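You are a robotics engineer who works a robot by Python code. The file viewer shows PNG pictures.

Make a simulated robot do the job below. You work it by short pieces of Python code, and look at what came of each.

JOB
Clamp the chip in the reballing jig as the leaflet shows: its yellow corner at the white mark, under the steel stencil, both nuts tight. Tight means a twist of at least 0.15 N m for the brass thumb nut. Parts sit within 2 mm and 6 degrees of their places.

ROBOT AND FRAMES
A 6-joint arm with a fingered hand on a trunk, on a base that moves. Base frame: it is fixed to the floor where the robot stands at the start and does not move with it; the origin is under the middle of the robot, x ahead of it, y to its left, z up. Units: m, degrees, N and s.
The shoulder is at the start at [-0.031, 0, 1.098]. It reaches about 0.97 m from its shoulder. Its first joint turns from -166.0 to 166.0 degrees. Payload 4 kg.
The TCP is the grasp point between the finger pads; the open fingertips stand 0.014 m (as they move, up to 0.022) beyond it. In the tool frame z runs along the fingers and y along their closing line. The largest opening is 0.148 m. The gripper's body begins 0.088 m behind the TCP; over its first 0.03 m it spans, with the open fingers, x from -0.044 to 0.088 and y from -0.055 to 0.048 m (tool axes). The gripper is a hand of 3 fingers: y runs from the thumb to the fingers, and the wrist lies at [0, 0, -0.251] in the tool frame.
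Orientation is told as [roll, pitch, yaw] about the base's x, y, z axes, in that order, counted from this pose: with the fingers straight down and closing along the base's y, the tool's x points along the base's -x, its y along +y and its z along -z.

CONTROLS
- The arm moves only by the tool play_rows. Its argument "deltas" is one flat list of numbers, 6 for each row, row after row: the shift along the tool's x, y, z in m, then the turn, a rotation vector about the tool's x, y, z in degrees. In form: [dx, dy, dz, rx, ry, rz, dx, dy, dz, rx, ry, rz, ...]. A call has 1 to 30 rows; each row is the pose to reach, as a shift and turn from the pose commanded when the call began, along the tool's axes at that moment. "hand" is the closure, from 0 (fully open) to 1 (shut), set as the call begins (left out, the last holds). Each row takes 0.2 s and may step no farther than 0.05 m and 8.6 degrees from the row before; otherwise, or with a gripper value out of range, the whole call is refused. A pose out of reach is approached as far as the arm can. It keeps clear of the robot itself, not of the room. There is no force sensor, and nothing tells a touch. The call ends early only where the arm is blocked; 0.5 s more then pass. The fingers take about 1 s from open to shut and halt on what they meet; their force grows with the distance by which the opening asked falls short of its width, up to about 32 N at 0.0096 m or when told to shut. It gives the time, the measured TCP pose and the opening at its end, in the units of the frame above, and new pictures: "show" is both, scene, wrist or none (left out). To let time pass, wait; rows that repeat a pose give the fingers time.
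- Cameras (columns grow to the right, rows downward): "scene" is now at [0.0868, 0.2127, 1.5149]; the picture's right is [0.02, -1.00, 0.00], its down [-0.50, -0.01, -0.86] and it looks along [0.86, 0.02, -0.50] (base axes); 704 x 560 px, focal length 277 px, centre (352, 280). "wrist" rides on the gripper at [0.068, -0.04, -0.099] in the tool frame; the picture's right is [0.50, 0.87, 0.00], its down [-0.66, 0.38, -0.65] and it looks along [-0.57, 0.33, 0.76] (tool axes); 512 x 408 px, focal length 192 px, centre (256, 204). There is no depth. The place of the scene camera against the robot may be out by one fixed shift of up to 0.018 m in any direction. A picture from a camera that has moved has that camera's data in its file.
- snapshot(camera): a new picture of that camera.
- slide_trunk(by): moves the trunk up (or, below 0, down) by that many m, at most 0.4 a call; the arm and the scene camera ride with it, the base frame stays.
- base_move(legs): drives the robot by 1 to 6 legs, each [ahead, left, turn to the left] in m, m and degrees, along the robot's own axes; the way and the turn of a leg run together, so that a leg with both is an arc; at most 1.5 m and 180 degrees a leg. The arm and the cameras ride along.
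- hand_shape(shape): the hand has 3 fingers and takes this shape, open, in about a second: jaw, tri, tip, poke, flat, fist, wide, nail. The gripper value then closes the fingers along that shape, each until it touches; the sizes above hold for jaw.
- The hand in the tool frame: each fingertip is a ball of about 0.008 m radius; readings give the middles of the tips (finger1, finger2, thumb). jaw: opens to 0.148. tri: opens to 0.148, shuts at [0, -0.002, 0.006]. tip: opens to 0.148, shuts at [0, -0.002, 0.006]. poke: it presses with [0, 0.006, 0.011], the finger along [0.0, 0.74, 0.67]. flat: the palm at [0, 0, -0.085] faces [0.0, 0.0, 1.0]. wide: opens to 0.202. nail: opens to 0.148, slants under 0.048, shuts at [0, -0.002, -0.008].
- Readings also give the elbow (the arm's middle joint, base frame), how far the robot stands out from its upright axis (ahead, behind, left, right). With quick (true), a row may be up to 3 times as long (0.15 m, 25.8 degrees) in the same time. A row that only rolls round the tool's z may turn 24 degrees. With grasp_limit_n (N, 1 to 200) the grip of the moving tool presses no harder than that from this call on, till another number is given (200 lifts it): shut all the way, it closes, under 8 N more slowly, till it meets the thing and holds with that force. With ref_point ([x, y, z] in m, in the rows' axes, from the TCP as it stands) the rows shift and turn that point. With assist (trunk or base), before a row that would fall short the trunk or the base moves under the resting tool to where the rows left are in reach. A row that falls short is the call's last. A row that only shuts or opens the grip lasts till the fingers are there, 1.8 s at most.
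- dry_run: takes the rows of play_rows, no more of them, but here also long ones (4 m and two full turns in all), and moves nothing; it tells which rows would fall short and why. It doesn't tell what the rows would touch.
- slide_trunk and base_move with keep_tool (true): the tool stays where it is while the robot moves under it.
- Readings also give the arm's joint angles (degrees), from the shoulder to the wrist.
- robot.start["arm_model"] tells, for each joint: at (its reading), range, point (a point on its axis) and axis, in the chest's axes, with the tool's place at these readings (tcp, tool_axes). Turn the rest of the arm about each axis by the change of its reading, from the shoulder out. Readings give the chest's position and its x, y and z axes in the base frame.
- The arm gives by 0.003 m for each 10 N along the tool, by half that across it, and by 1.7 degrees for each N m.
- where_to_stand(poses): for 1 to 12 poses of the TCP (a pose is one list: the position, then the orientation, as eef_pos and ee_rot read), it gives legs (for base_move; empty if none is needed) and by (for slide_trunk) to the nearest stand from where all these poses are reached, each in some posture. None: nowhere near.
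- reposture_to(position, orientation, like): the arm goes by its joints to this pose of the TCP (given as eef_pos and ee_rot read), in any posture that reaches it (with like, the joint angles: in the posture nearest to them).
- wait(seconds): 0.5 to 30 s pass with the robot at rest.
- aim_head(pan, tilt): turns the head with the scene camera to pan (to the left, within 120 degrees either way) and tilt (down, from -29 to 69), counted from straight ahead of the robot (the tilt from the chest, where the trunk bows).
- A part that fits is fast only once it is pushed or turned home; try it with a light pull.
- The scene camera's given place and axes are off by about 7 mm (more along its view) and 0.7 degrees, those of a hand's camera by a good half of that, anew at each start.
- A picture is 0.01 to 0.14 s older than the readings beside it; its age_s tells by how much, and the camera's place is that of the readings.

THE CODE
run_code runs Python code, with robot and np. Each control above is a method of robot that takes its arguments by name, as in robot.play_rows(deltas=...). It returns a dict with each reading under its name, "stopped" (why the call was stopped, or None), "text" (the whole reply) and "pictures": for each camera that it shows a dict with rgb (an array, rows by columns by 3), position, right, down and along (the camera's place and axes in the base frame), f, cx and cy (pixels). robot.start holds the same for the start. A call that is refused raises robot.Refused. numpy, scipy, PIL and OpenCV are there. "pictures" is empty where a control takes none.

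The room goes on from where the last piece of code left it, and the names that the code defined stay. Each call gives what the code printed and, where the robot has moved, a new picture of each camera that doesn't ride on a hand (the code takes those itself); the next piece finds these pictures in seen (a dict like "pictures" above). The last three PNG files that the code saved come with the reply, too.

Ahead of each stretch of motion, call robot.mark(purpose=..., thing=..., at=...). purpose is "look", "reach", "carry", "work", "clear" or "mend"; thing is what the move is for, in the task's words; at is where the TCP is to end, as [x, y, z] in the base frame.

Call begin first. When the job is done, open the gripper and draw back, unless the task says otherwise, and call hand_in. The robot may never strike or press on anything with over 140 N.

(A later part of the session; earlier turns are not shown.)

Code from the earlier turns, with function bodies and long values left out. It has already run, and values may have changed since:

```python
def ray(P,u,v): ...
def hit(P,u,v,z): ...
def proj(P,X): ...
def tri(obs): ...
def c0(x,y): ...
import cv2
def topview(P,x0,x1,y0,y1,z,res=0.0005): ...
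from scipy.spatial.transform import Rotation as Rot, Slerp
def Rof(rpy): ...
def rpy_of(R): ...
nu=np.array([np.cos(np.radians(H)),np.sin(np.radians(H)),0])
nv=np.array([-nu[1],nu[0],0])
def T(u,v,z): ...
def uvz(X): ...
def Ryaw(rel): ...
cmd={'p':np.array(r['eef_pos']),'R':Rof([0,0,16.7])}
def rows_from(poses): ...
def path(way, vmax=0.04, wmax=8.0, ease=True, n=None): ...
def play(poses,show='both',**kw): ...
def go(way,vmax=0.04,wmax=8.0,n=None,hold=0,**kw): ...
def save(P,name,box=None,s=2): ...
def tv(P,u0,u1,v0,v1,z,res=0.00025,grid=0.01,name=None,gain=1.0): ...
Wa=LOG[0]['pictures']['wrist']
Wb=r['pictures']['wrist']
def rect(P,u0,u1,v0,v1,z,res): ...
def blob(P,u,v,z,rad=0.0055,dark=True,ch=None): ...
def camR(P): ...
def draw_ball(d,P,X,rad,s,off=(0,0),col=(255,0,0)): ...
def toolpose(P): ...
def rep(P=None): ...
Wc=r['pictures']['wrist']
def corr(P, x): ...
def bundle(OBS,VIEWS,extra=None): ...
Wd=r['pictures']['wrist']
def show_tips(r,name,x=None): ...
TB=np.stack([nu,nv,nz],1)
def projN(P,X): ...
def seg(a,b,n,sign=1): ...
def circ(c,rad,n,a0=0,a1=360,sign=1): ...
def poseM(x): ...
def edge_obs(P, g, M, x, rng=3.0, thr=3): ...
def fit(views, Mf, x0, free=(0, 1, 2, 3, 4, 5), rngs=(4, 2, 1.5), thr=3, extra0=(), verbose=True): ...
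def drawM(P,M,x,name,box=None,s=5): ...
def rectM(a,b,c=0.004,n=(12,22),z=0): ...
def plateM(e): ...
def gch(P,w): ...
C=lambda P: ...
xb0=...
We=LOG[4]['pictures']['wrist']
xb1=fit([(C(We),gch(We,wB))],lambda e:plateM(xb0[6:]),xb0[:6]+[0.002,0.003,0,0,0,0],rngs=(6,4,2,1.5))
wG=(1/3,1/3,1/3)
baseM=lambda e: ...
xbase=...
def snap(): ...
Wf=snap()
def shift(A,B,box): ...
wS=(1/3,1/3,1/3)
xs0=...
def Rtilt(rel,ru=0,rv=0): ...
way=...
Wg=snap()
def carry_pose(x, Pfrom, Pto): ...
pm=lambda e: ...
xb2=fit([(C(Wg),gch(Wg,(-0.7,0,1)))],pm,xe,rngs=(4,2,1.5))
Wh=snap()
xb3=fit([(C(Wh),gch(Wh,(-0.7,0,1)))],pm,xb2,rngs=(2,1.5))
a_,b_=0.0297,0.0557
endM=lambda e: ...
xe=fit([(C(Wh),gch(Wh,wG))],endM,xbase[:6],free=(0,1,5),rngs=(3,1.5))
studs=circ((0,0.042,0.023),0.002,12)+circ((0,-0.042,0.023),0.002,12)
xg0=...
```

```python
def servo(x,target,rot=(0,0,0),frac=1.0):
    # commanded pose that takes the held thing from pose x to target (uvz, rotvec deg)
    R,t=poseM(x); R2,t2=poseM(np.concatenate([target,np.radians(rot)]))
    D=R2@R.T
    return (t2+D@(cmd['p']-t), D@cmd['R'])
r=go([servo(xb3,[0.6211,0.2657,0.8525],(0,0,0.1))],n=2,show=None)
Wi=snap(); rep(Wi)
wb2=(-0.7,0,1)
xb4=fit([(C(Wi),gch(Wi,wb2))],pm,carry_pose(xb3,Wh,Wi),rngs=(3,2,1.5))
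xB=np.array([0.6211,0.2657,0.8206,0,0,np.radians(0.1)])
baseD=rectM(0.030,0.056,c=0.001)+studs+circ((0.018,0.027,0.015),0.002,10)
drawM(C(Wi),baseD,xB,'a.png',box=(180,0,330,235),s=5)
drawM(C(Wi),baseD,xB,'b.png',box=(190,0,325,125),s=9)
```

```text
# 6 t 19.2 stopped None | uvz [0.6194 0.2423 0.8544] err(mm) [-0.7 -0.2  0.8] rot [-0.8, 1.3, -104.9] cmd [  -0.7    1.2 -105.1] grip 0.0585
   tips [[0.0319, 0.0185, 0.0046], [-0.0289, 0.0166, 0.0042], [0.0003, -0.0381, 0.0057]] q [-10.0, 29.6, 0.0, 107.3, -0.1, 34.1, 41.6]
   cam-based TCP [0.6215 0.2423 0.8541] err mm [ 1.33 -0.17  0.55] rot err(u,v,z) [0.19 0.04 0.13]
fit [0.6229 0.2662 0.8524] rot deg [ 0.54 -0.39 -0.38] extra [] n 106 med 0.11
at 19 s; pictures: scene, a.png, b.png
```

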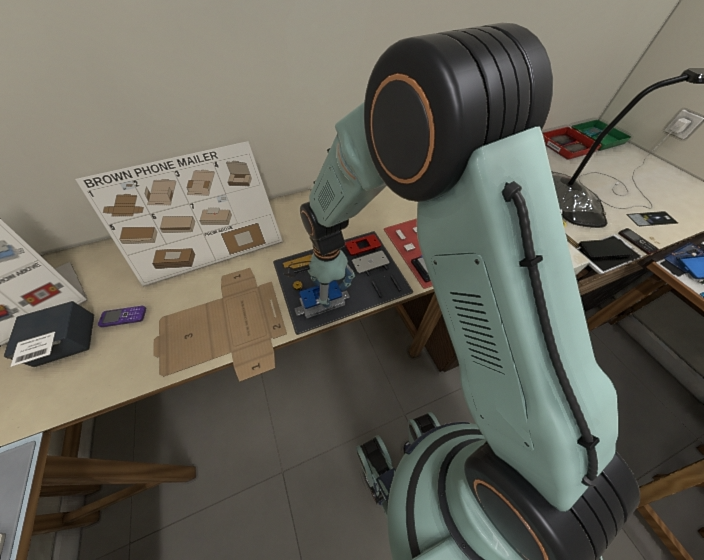

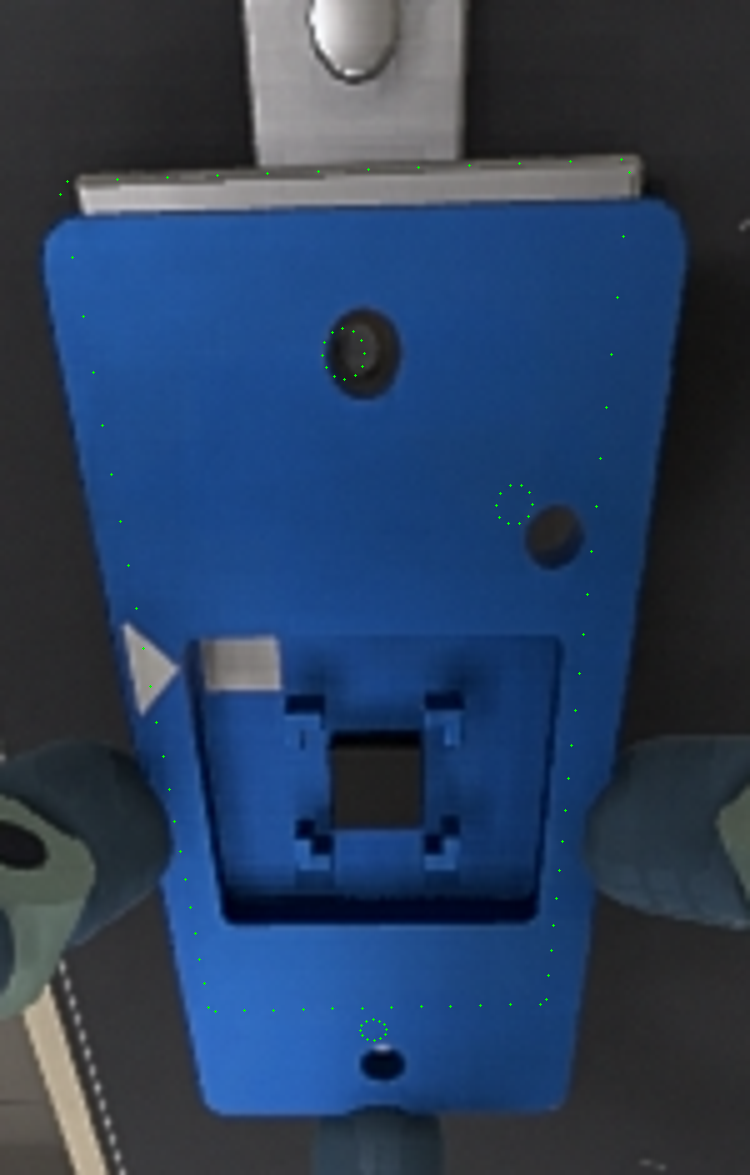

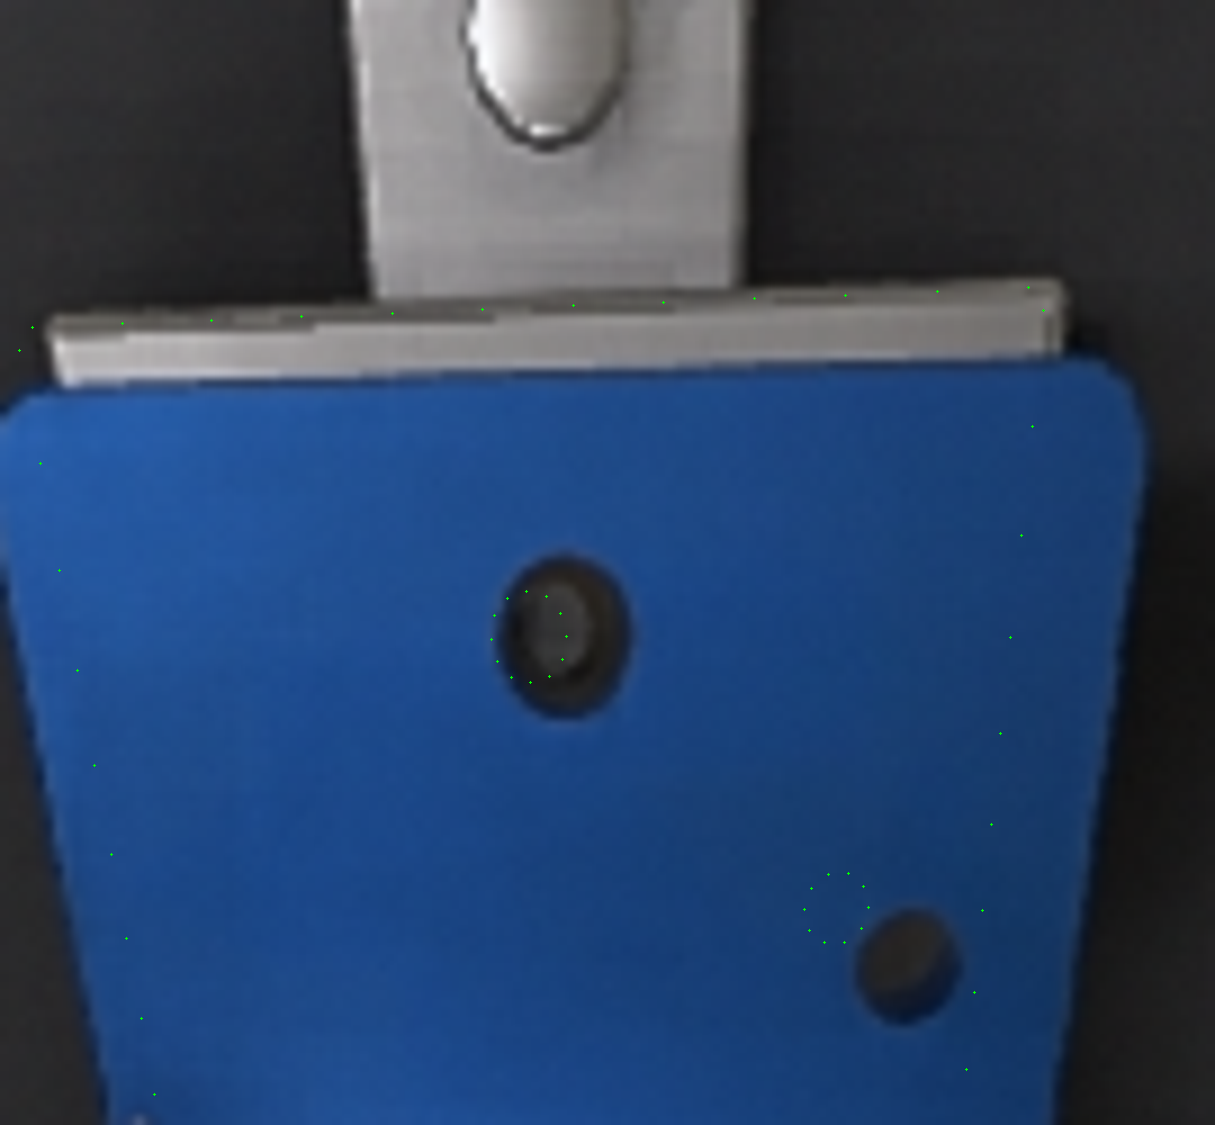

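```python
r=go([servo(xb4,[0.6227,0.2662,0.8420],(0.3,-0.2,-0.05))],vmax=0.004,show=None)
Wj=snap(); rep(Wj)
xe=carry_pose(xb4,Wi,Wj); print(xe[:3],np.degrees(xe[3:]))
xb5=fit([(C(Wj),gch(Wj,wb2))],pm,xe,rngs=(3,2,1.5))
save(Wj,'a.png',box=(170,0,340,240),s=5)
```

```text
# 7 t 20.6 stopped None | uvz [0.6201 0.2424 0.8426] err(mm) [-0.  -0.1 -0.6] rot [-0.8, 0.7, -104.8] cmd [  -0.7    0.9 -104.8] grip 0.0585
   tips [[0.0319, 0.0185, 0.0046], [-0.0289, 0.0166, 0.0042], [0.0003, -0.0381, 0.0057]] q [-10.3, 31.1, 0.0, 107.0, -1.0, 33.3, 42.5]
   cam-based TCP [0.6195 0.2422 0.8442] err mm [-0.58 -0.26  0.96] rot err(u,v,z) [-0.08  0.12 -0.03]
[0.6209 0.2661 0.8423] [ 0.03   -0.1222 -0.2063]
fit [0.6209 0.266  0.8424] rot deg [ 0.1   0.04 -0.19] extra [] n 103 med 0.12
at 21 s; pictures: scene, a.png
```

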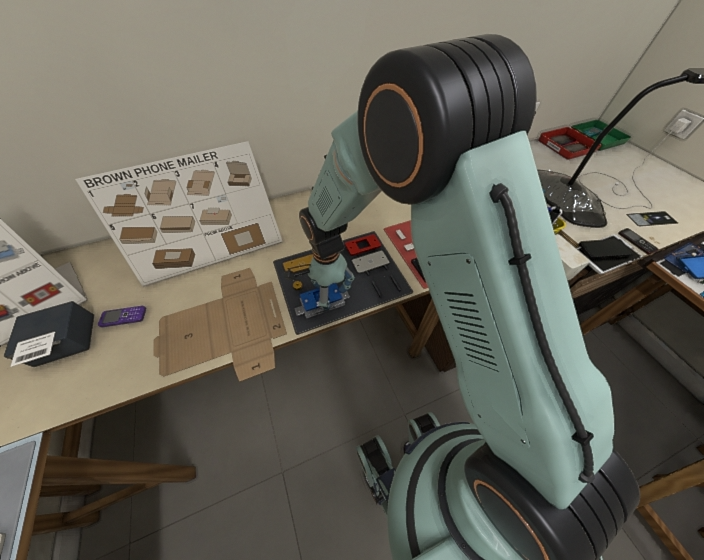

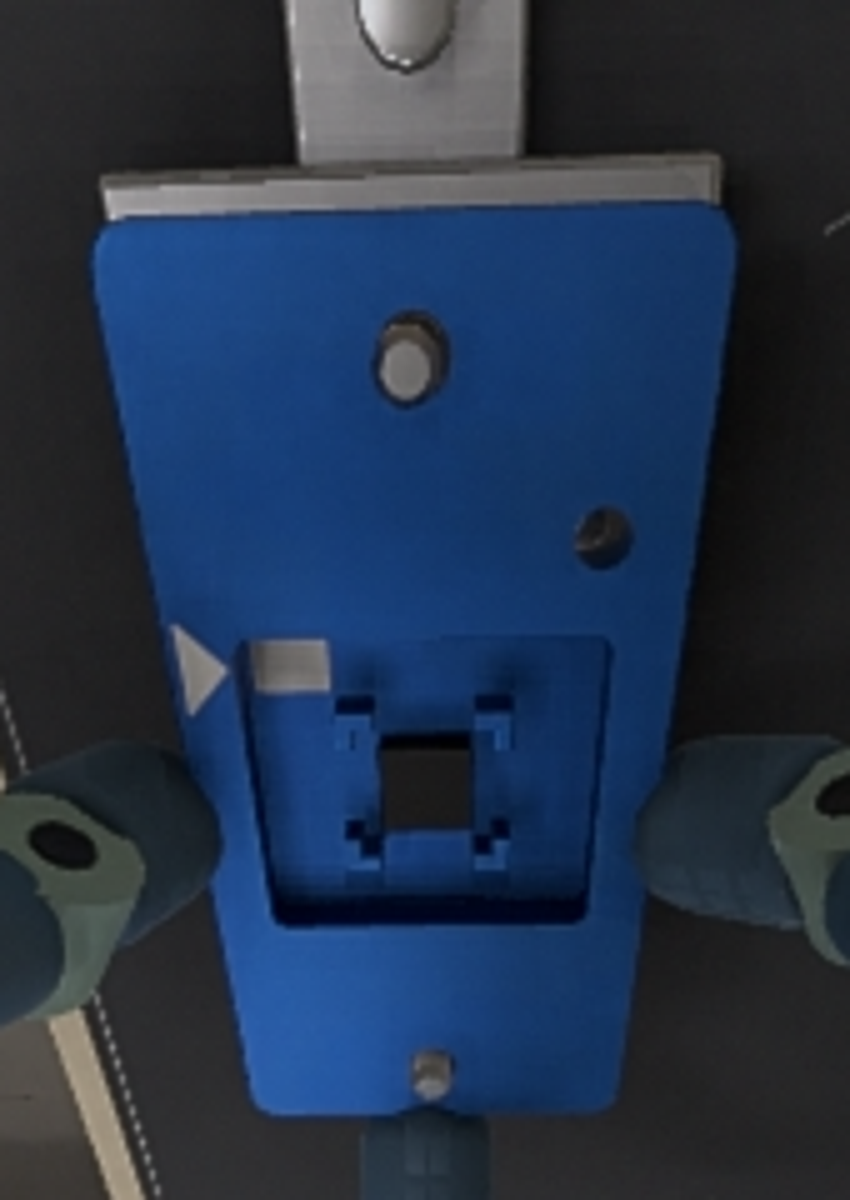

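```python
r=go([(cmd['p']+T(-0.0003,0,-0.0125),cmd['R'])],vmax=0.005,show=None)
Wk=snap(); rep(Wk)
xe=carry_pose(xb5,Wj,Wk); print(xe[:3],np.degrees(xe[3:]))
xb6=fit([(C(Wk),gch(Wk,wb2))],pm,xe,rngs=(3,2,1.5))
save(Wk,'a.png',box=(170,0,340,240),s=5)
```

```text
# 8 t 22.0 stopped None | uvz [0.62   0.242  0.8325] err(mm) [ 0.1 -0.5  1.8] rot [-0.6, 1.1, -104.8] cmd [  -0.7    0.9 -104.8] grip 0.0592
   tips [[0.0318, 0.0168, 0.0056], [-0.0289, 0.0166, 0.0042], [0.0003, -0.0381, 0.0057]] q [-10.2, 32.3, 0.0, 107.1, -0.8, 31.7, 42.3]
   cam-based TCP [0.6216 0.2427 0.8315] err mm [1.75 0.22 0.76] rot err(u,v,z) [ 0.06 -0.07  0.02]
[0.6229 0.2664 0.8297] [ 0.2366 -0.1487 -0.1407]
fit [0.6226 0.2663 0.8302] rot deg [ 0.48 -0.77 -0.37] extra [] n 98 med 0.22
at 22 s; pictures: scene, a.png
```

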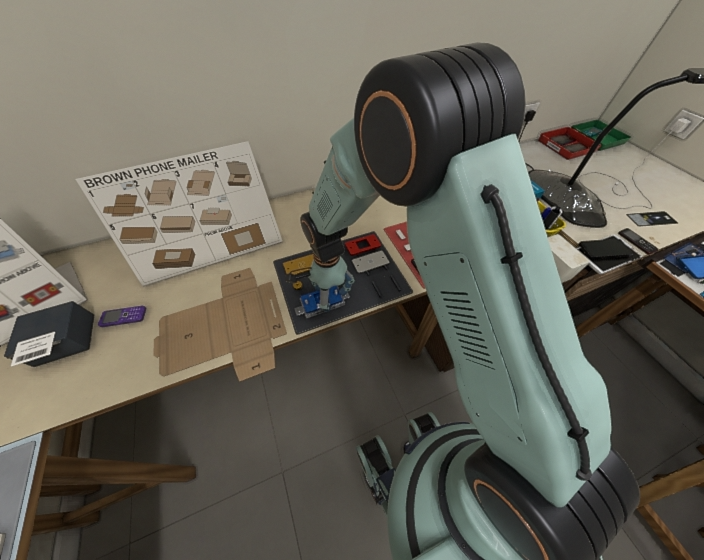

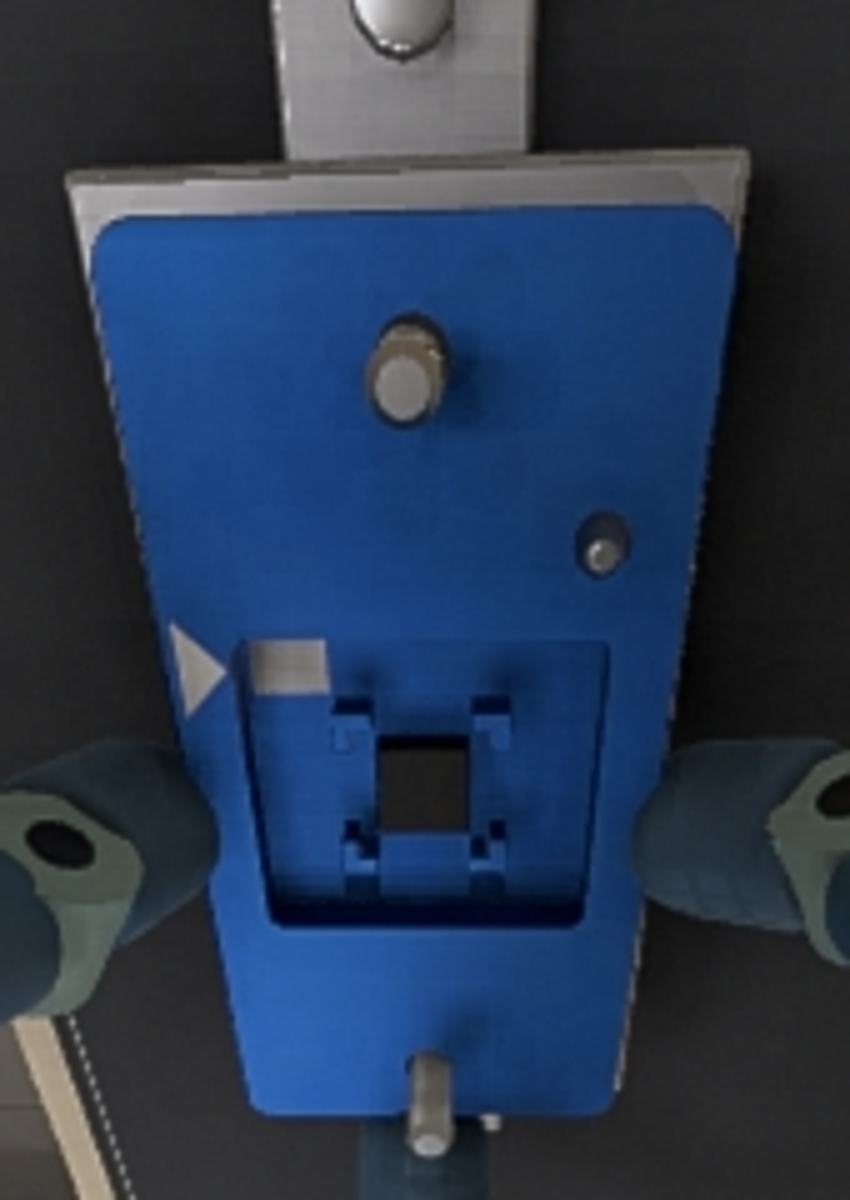

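```python
robot.mark(purpose="clear", thing="blue chip holder", at=list(map(float,T(0.620,0.2425,0.868))))
p_=cmd['p'].copy()
ps=[(p_,cmd['R'])]*2+[(p_+T(0,0,0.006),cmd['R']),(p_+T(0,0,0.020),Rtilt(-120,0.5,0)),(p_+T(0,0,0.033),Ryaw(-120)),(p_+T(0,0,0.037),Ryaw(-120))]
r=play(ps,hand=0.42,show=None)
Wl=snap(); rep(Wl)
xb7=fit([(C(Wl),gch(Wl,wb2))],pm,np.array([0.622,0.266,0.8275,0,0,0]),rngs=(5,3,2,1.5))
xbs=fit([(C(Wl),gch(Wl,wG))],lambda e:rectM(0.0297,0.0557,c=0.002),xB,free=(0,1,2,5),rngs=(3,2,1.5))
save(Wl,'a.png',s=3)
```

```text
# 9 t 24.5 stopped None | uvz [0.6201 0.2423 0.867 ] err(mm) [ 0.2 -0.2 -0.7] rot [-0.2, 0.2, -103.6] cmd [   0.     0.  -103.4] grip 0.0869
   tips [[0.0451, 0.0247, 0.0062], [-0.0455, 0.0246, 0.0057], [0.0002, -0.0511, 0.0062]] q [-10.9, 28.2, 0.0, 107.0, -2.7, 36.1, 43.2]
   cam-based TCP [0.6203 0.2422 0.8664] err mm [ 0.51 -0.34 -1.4 ] rot err(u,v,z) [ 0.03  0.03 -0.16]
fit [0.6213 0.2657 0.8263] rot deg [-1.07  0.02 -0.87] extra [] n 97 med 0.24
fit [0.6216 0.2655 0.8206] rot deg [ 0.  0. -0.] extra [] n 63 med 0.13
at 25 s; pictures: scene, a.png
```

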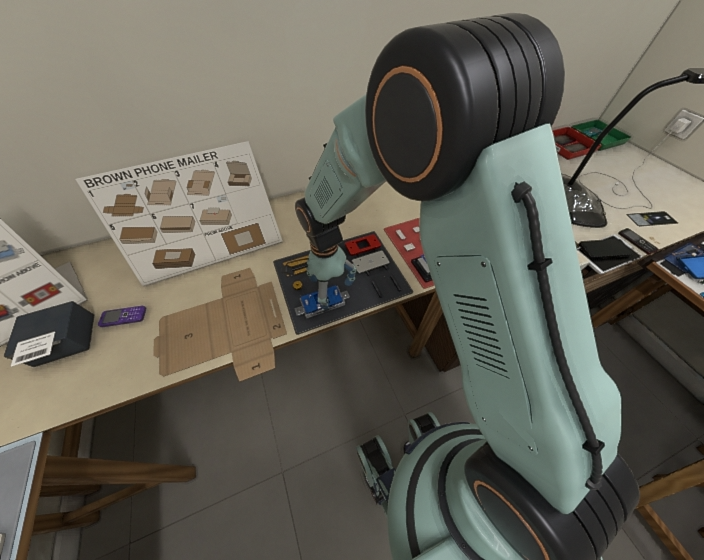

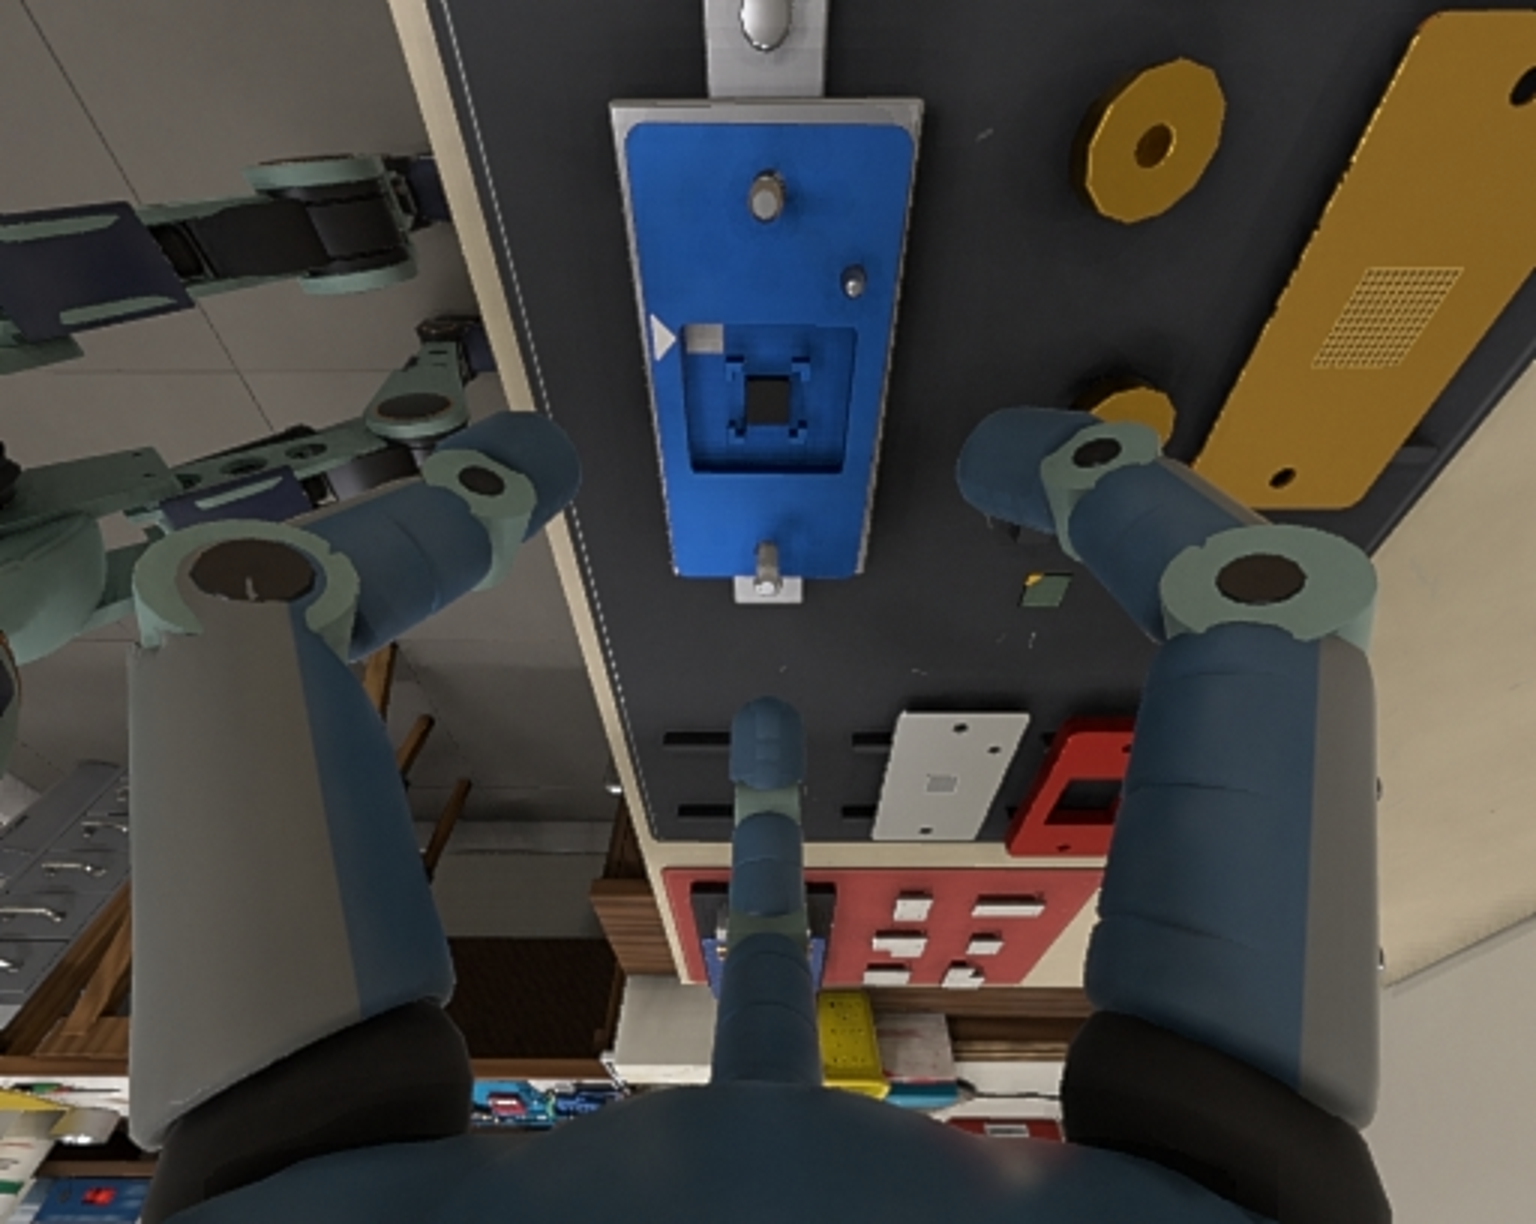

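```python
outl=lambda e:rectM(0.0269,0.0518)+circ((0.018,0.027,0),0.0026,1)[:0]
xb7=fit([(C(Wl),gch(Wl,wb2))],outl,xb7,rngs=(2,1.5))
chipM=lambda e:rectM(e[0],e[0],c=0.001,n=(8,8))
wC=(0.3,1,-0.3)
xch=fit([(C(P),gch(P,wC)) for P in (Wa,Wl)],chipM,np.array([0.7205,0.1915,0.806,0,0,0]),free=(0,1,5),extra0=(0.007,),rngs=(2,1.5))
for P in (Wa,Wl): fit([(C(P),gch(P,wC))],chipM,xch[:6],free=(0,1,5),extra0=(0.007,),rngs=(2,1.5))
tv(C(Wl),0.69,0.745,0.165,0.235,0.806,res=0.00007,grid=0.005,name='a.png',gain=2)
robot.mark(purpose="reach", thing="green chip", at=list(map(float,T(0.720,0.191,0.812))))
r=robot.hand_shape(shape='nail'); print(r['text'])
Wm=snap(); save(Wm,'b.png',s=2)
```

```text
fit [0.6212 0.2656 0.8264] rot deg [-0.9  -0.51 -0.89] extra [] n 63 med 0.11
fit [0.7193 0.1913 0.806 ] rot deg [0.   0.   0.65] extra [0.0069] n 62 med 0.29
fit [0.7203 0.1916 0.806 ] rot deg [0.   0.   3.05] extra [0.0068] n 32 med 0.15
fit [0.7193 0.1911 0.806 ] rot deg [ 0.    0.   -0.66] extra [0.0069] n 32 med 0.09
t: 25.4
eef_pos: [0.5247, 0.4094, 0.8669]
ee_rot: [-0.2, 0.1, -103.6]
grip_width: 0.1474
shape: nail
fingertips: [[0.0707, 0.0409, 0.0064], [-0.0712, 0.0401, 0.0064], [0.0002, -0.0832, 0.0053]]
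joint angles: [-10.9, 28.2, 0.0, 107.0, -2.7, 36.1, 43.3]
elbow: [0.3199, 0.2967, 1.3758]
trunk travel left (down, up): [-0.25, 0.067]
robot x, y, heading: [0.1156, 0.1923, 16.7]
stands out: [0.533, 0.293, 0.353, 0.26]
chest position: [0.0617, 0.1744, 1.1026]
chest axes: [[0.9464, 0.2839, -0.1542], [-0.2874, 0.9578, 0.0], [0.1477, 0.0443, 0.988]]
head pan, tilt: [-22.0, 54.9]
at 25 s; pictures: scene, a.png, b.png
```

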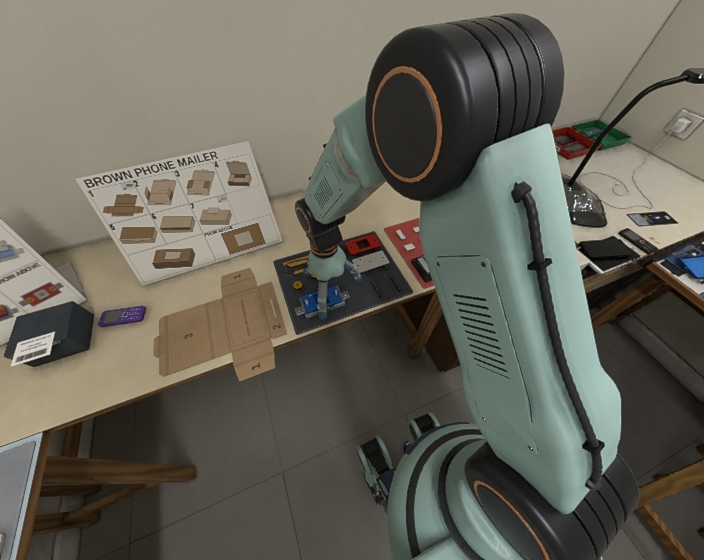

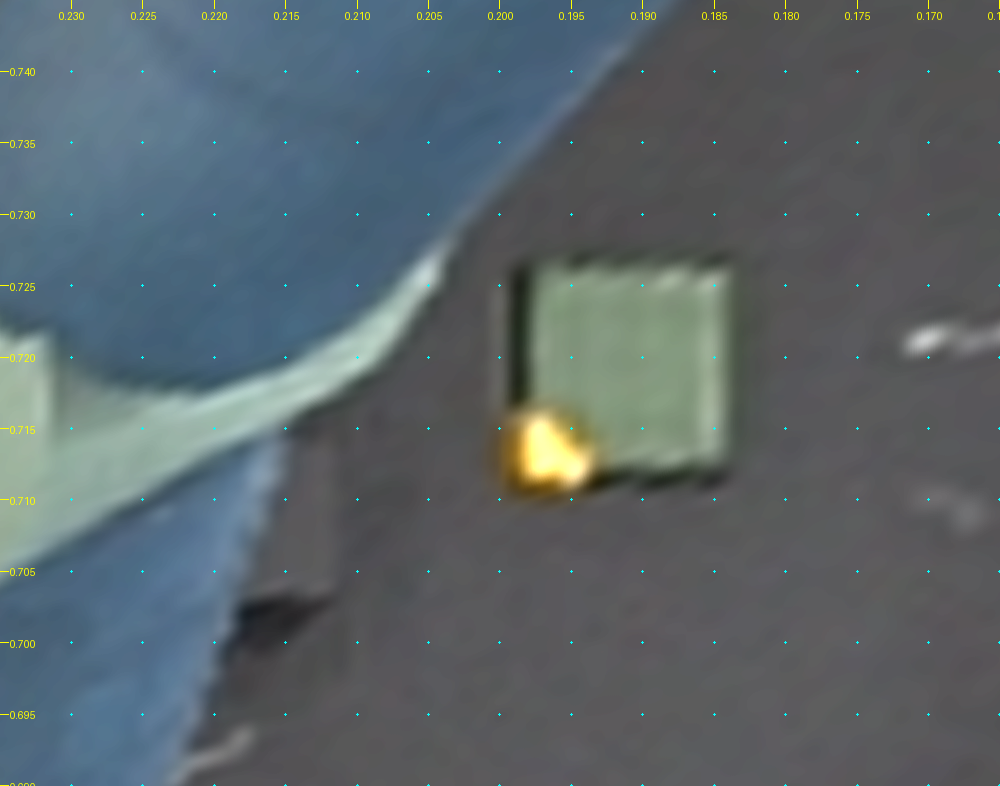

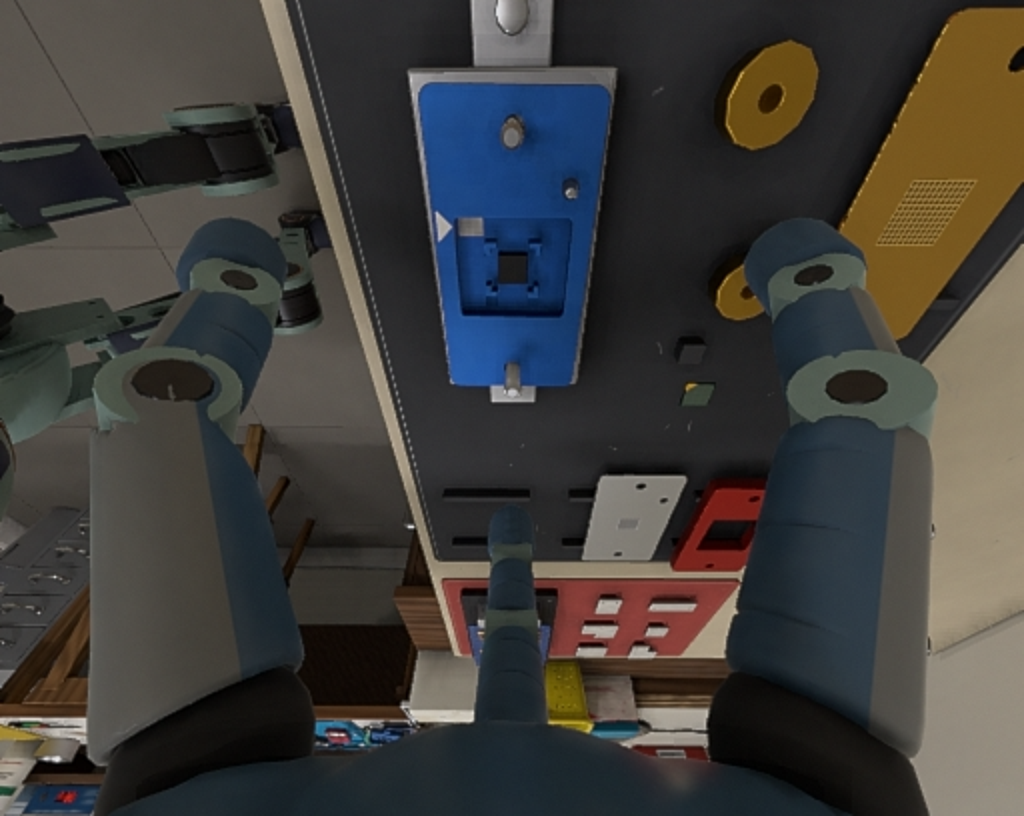

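```python
r=go([(T(0.670,0.217,0.866),Ryaw(-120)),(T(0.7195,0.1913,0.845),Ryaw(-120))],vmax=0.03,hand=0.83,show=None)
Wn=snap(); rep(Wn)
r['pictures']['wrist']=Wn
show_tips(r,'a.png')
S=robot.snapshot(camera='scene')['pictures']['scene']
c=proj(S,T(0.72,0.19,0.85)); save(S,'b.png',box=(int(c[0])-50,int(c[1])-45,int(c[0])+50,int(c[1])+35),s=10)
save(Wn,'c.png',box=(186,130,326,260),s=8)
```

```text
# 10 t 27.1 stopped None | uvz [0.7202 0.1902 0.8436] err(mm) [ 0.7 -1.1 -1.4] rot [-0.2, 0.1, -103.6] cmd [   0.     0.  -103.4] grip 0.0466
   tips [[0.0201, 0.0122, -0.0076], [-0.0217, 0.0119, -0.0076], [0.0, -0.0358, -0.002]] q [-3.9, 40.9, 0.0, 85.0, -0.7, 45.4, 34.6]
   cam-based TCP [0.7191 0.1919 0.8428] err mm [-0.4   0.63 -2.23] rot err(u,v,z) [ 0.09  0.01 -0.24]
at 28 s; pictures: scene, a.png, b.png, c.png
```

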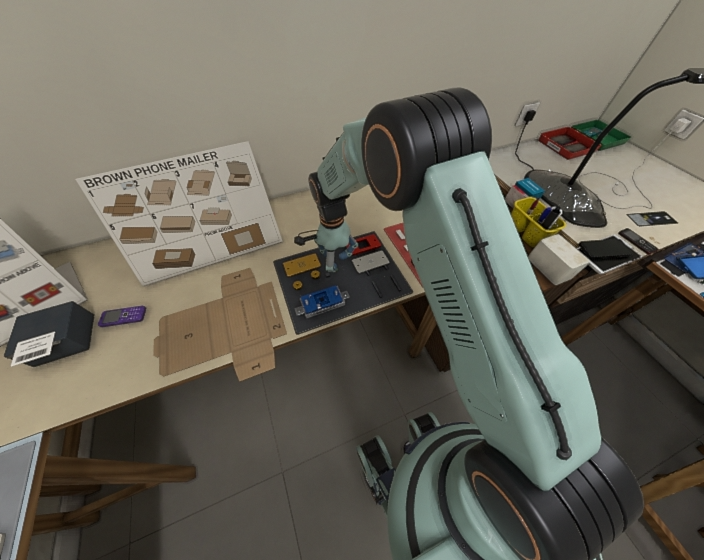

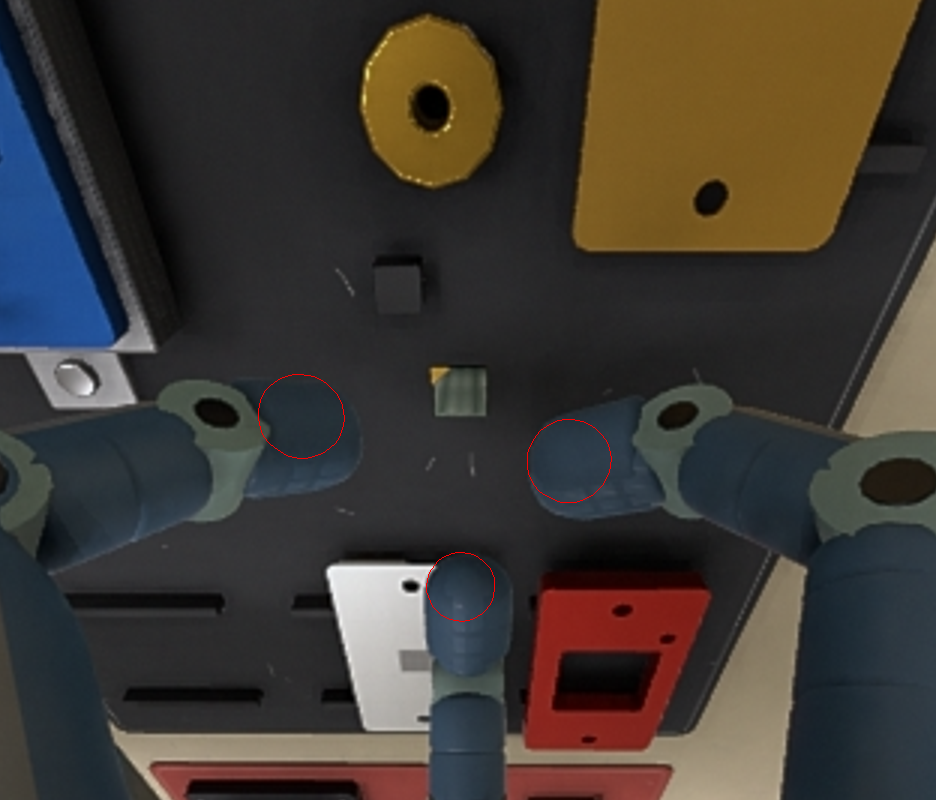

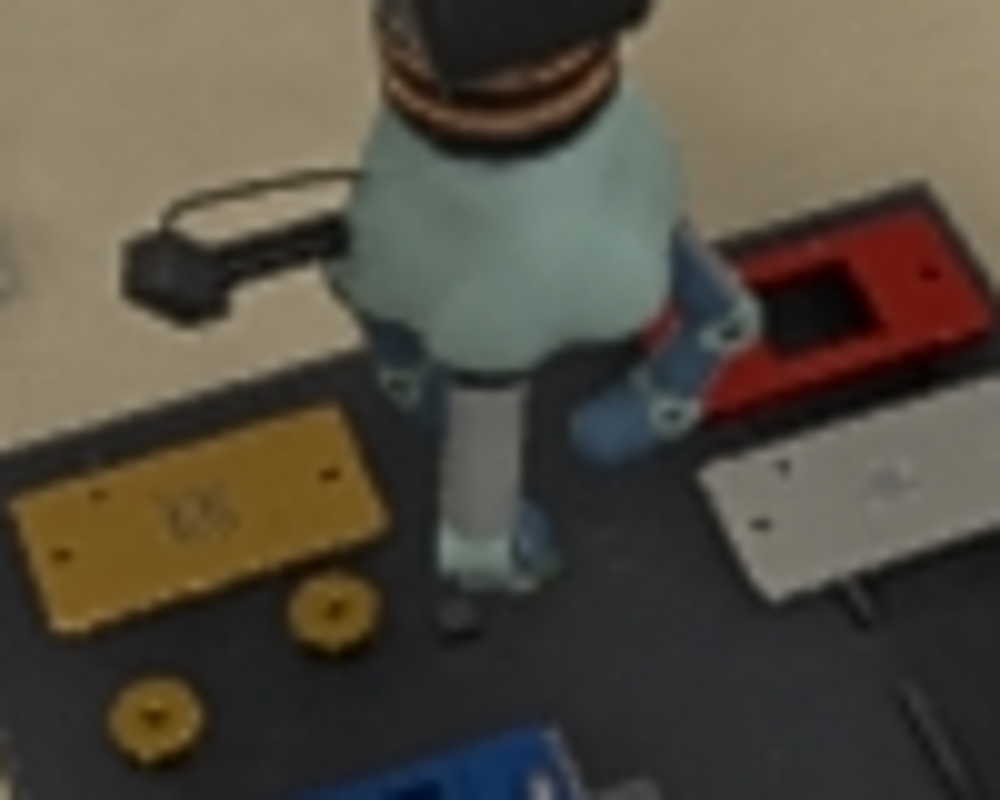

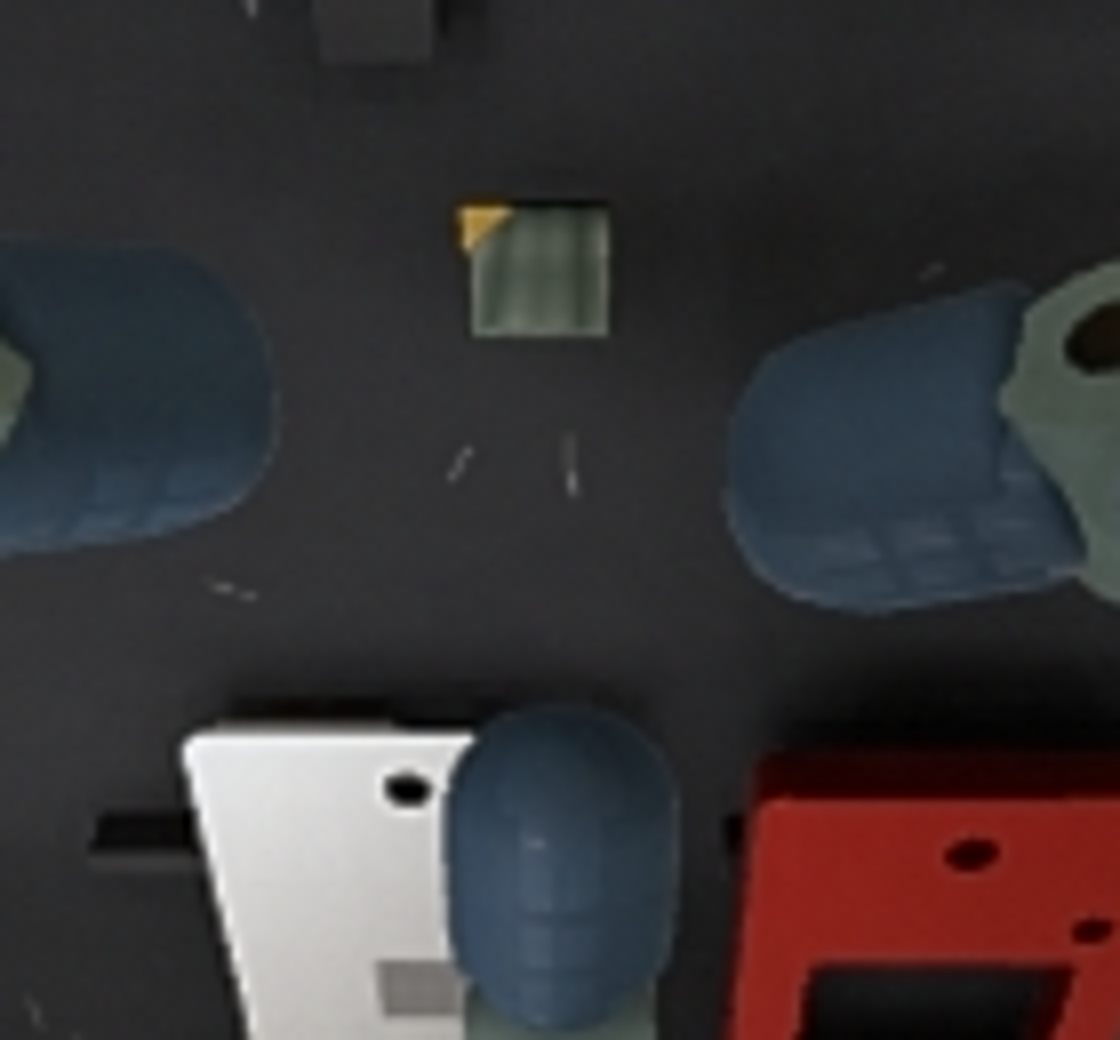

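```python
d=robot.dry_run(deltas=[0,0,0,0,0,0]); print(d['text']); print({k:v for k,v in d.items() if k not in('text','pictures')})
Wn=snap(); t,R=rep(Wn)
xch=fit([(C(Wn),gch(Wn,wC))],chipM,np.array([0.7195,0.1913,0.806,0,0,0]),free=(0,1,5),extra0=(0.007,),rngs=(3,2,1.5))
xg=fit([(C(Wn),gch(Wn,(1,0,-1)))],lambda e:plateM(xg0[6:]),xg0[:6],free=(0,1,2,5),rngs=(3,2,1.5))
xs=fit([(C(Wn),gch(Wn,wS))],lambda e:plateM(xs0[6:]),xs0[:6],free=(0,1,2,5),rngs=(3,2,1.5))
save(Wn,'a.png',s=3)
```

```text
every row is in reach
fingertips at the last pose, as now bent (base frame): [[0.649, 0.404, 0.852], [0.64, 0.369, 0.852], [0.611, 0.394, 0.852]]
{'stopped': None, 'every row is in reach': '', 'fingertips at the last pose, as now bent (base frame)': [[0.649, 0.404, 0.852], [0.64, 0.369, 0.852], [0.611, 0.394, 0.852]]}
   cam-based TCP [0.719  0.1919 0.8427] err mm [-0.45  0.64 -2.32] rot err(u,v,z) [ 0.09 -0.01 -0.23]
fit [0.7182 0.1933 0.806 ] rot deg [ 0.    0.   -0.32] extra [0.0068] n 32 med 0.08
fit [0.7703 0.2816 0.8096] rot deg [ 0.    0.   -0.08] extra [] n 47 med 0.08
fit [0.701  0.0823 0.8117] rot deg [0.   0.   0.02] extra [] n 72 med 0.1
at 28 s; pictures: scene, a.png
```

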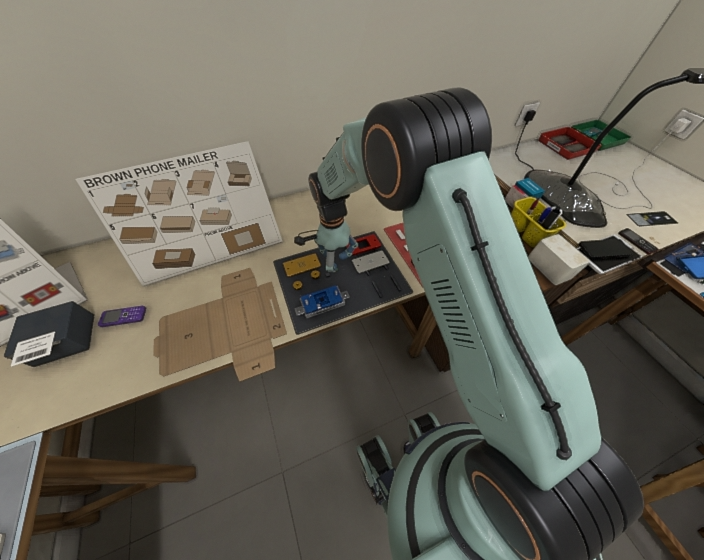

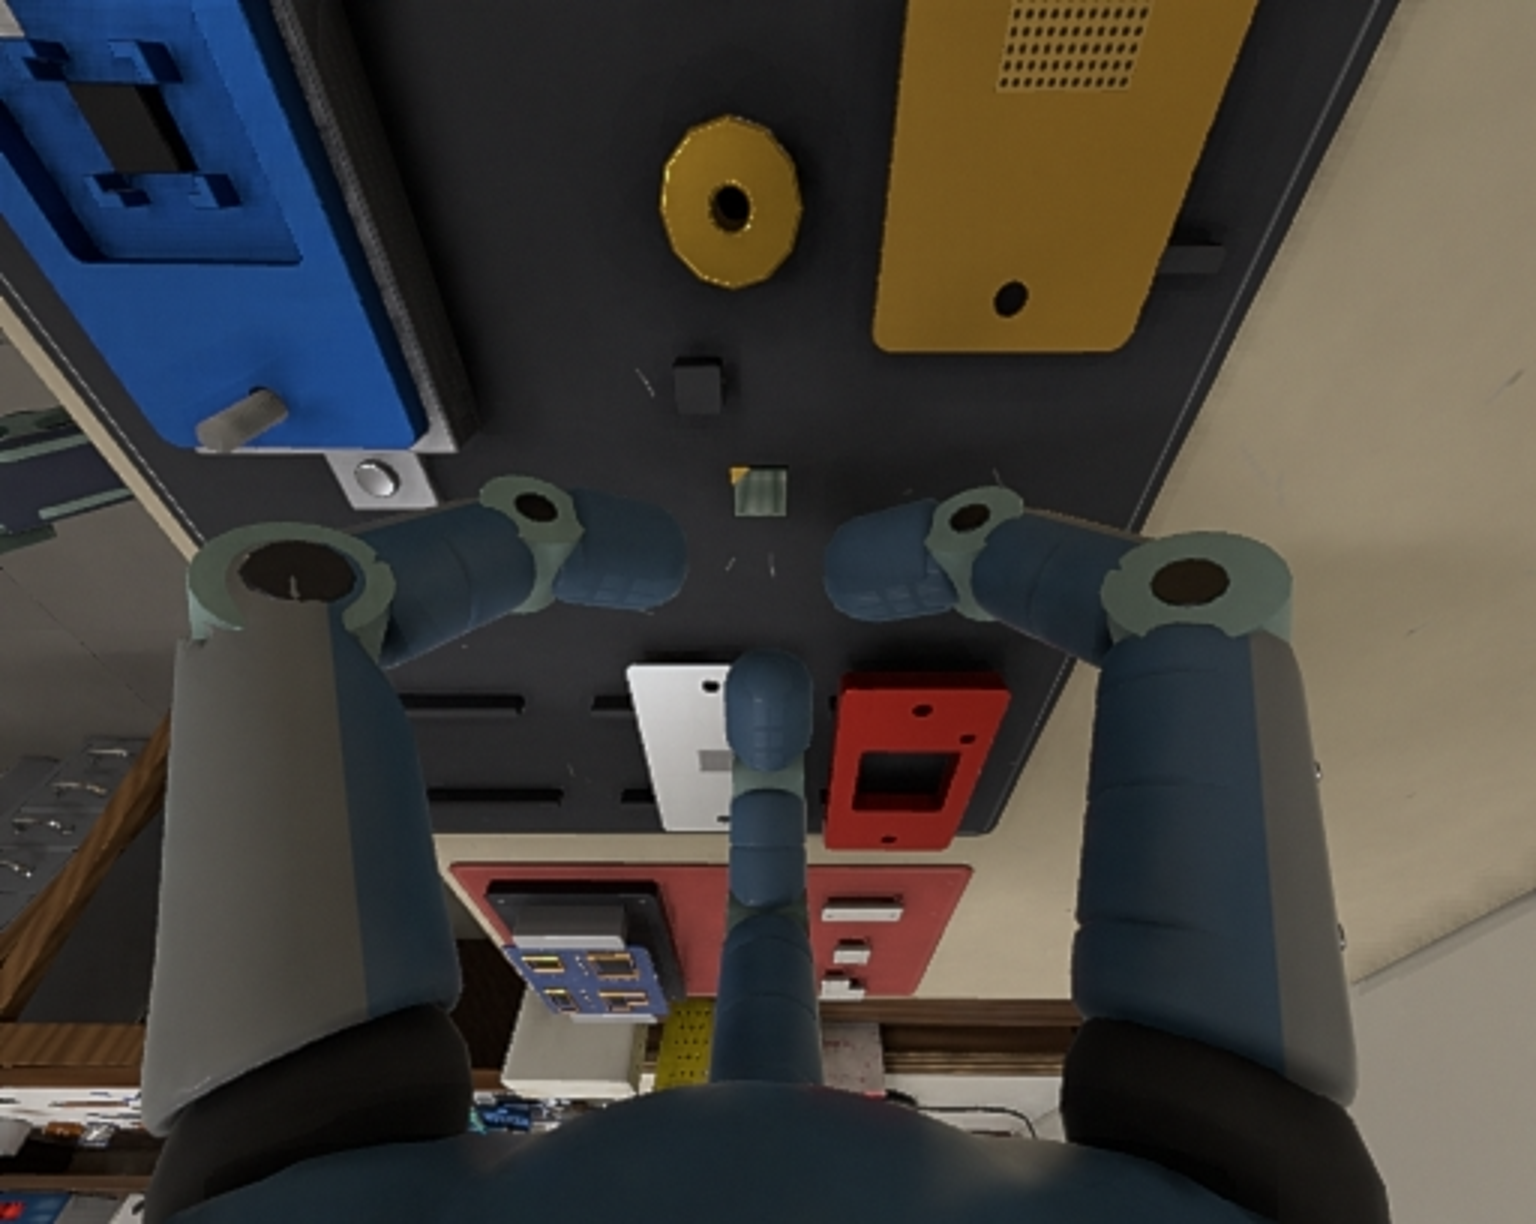

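```python
r=go([(T(0.7191,0.1930,0.8105),Ryaw(-120))],vmax=0.012,show=None)
Wo=snap(); t,R=rep(Wo)
xch2=fit([(C(Wo),gch(Wo,wC))],chipM,np.array([0.7190,0.1915,0.805,0,0,0]),free=(0,1,5),extra0=(0.007,),rngs=(4,2,1.5))
save(Wo,'a.png',box=(156,110,356,270),s=6)
save(Wo,'b.png',s=2.5)
```

```text
# 11 t 29.0 stopped None | uvz [0.7179 0.1924 0.8103] err(mm) [-1.2 -0.6 -0.2] rot [-0.2, 0.1, -103.6] cmd [   0.     0.  -103.4] grip 0.0248
   tips [[0.018, 0.0103, -0.0083], [-0.0178, 0.009, -0.0074], [0.0007, -0.0212, -0.0077]] q [-4.0, 44.2, 0.0, 85.0, -0.8, 42.0, 34.9]
   cam-based TCP [0.7189 0.1936 0.8093] err mm [-0.19  0.55 -1.17] rot err(u,v,z) [ 0.12 -0.09 -0.23]
fit [0.7191 0.1927 0.805 ] rot deg [0.   0.   0.95] extra [0.007] n 31 med 0.11
at 29 s; pictures: scene, a.png, b.png
```

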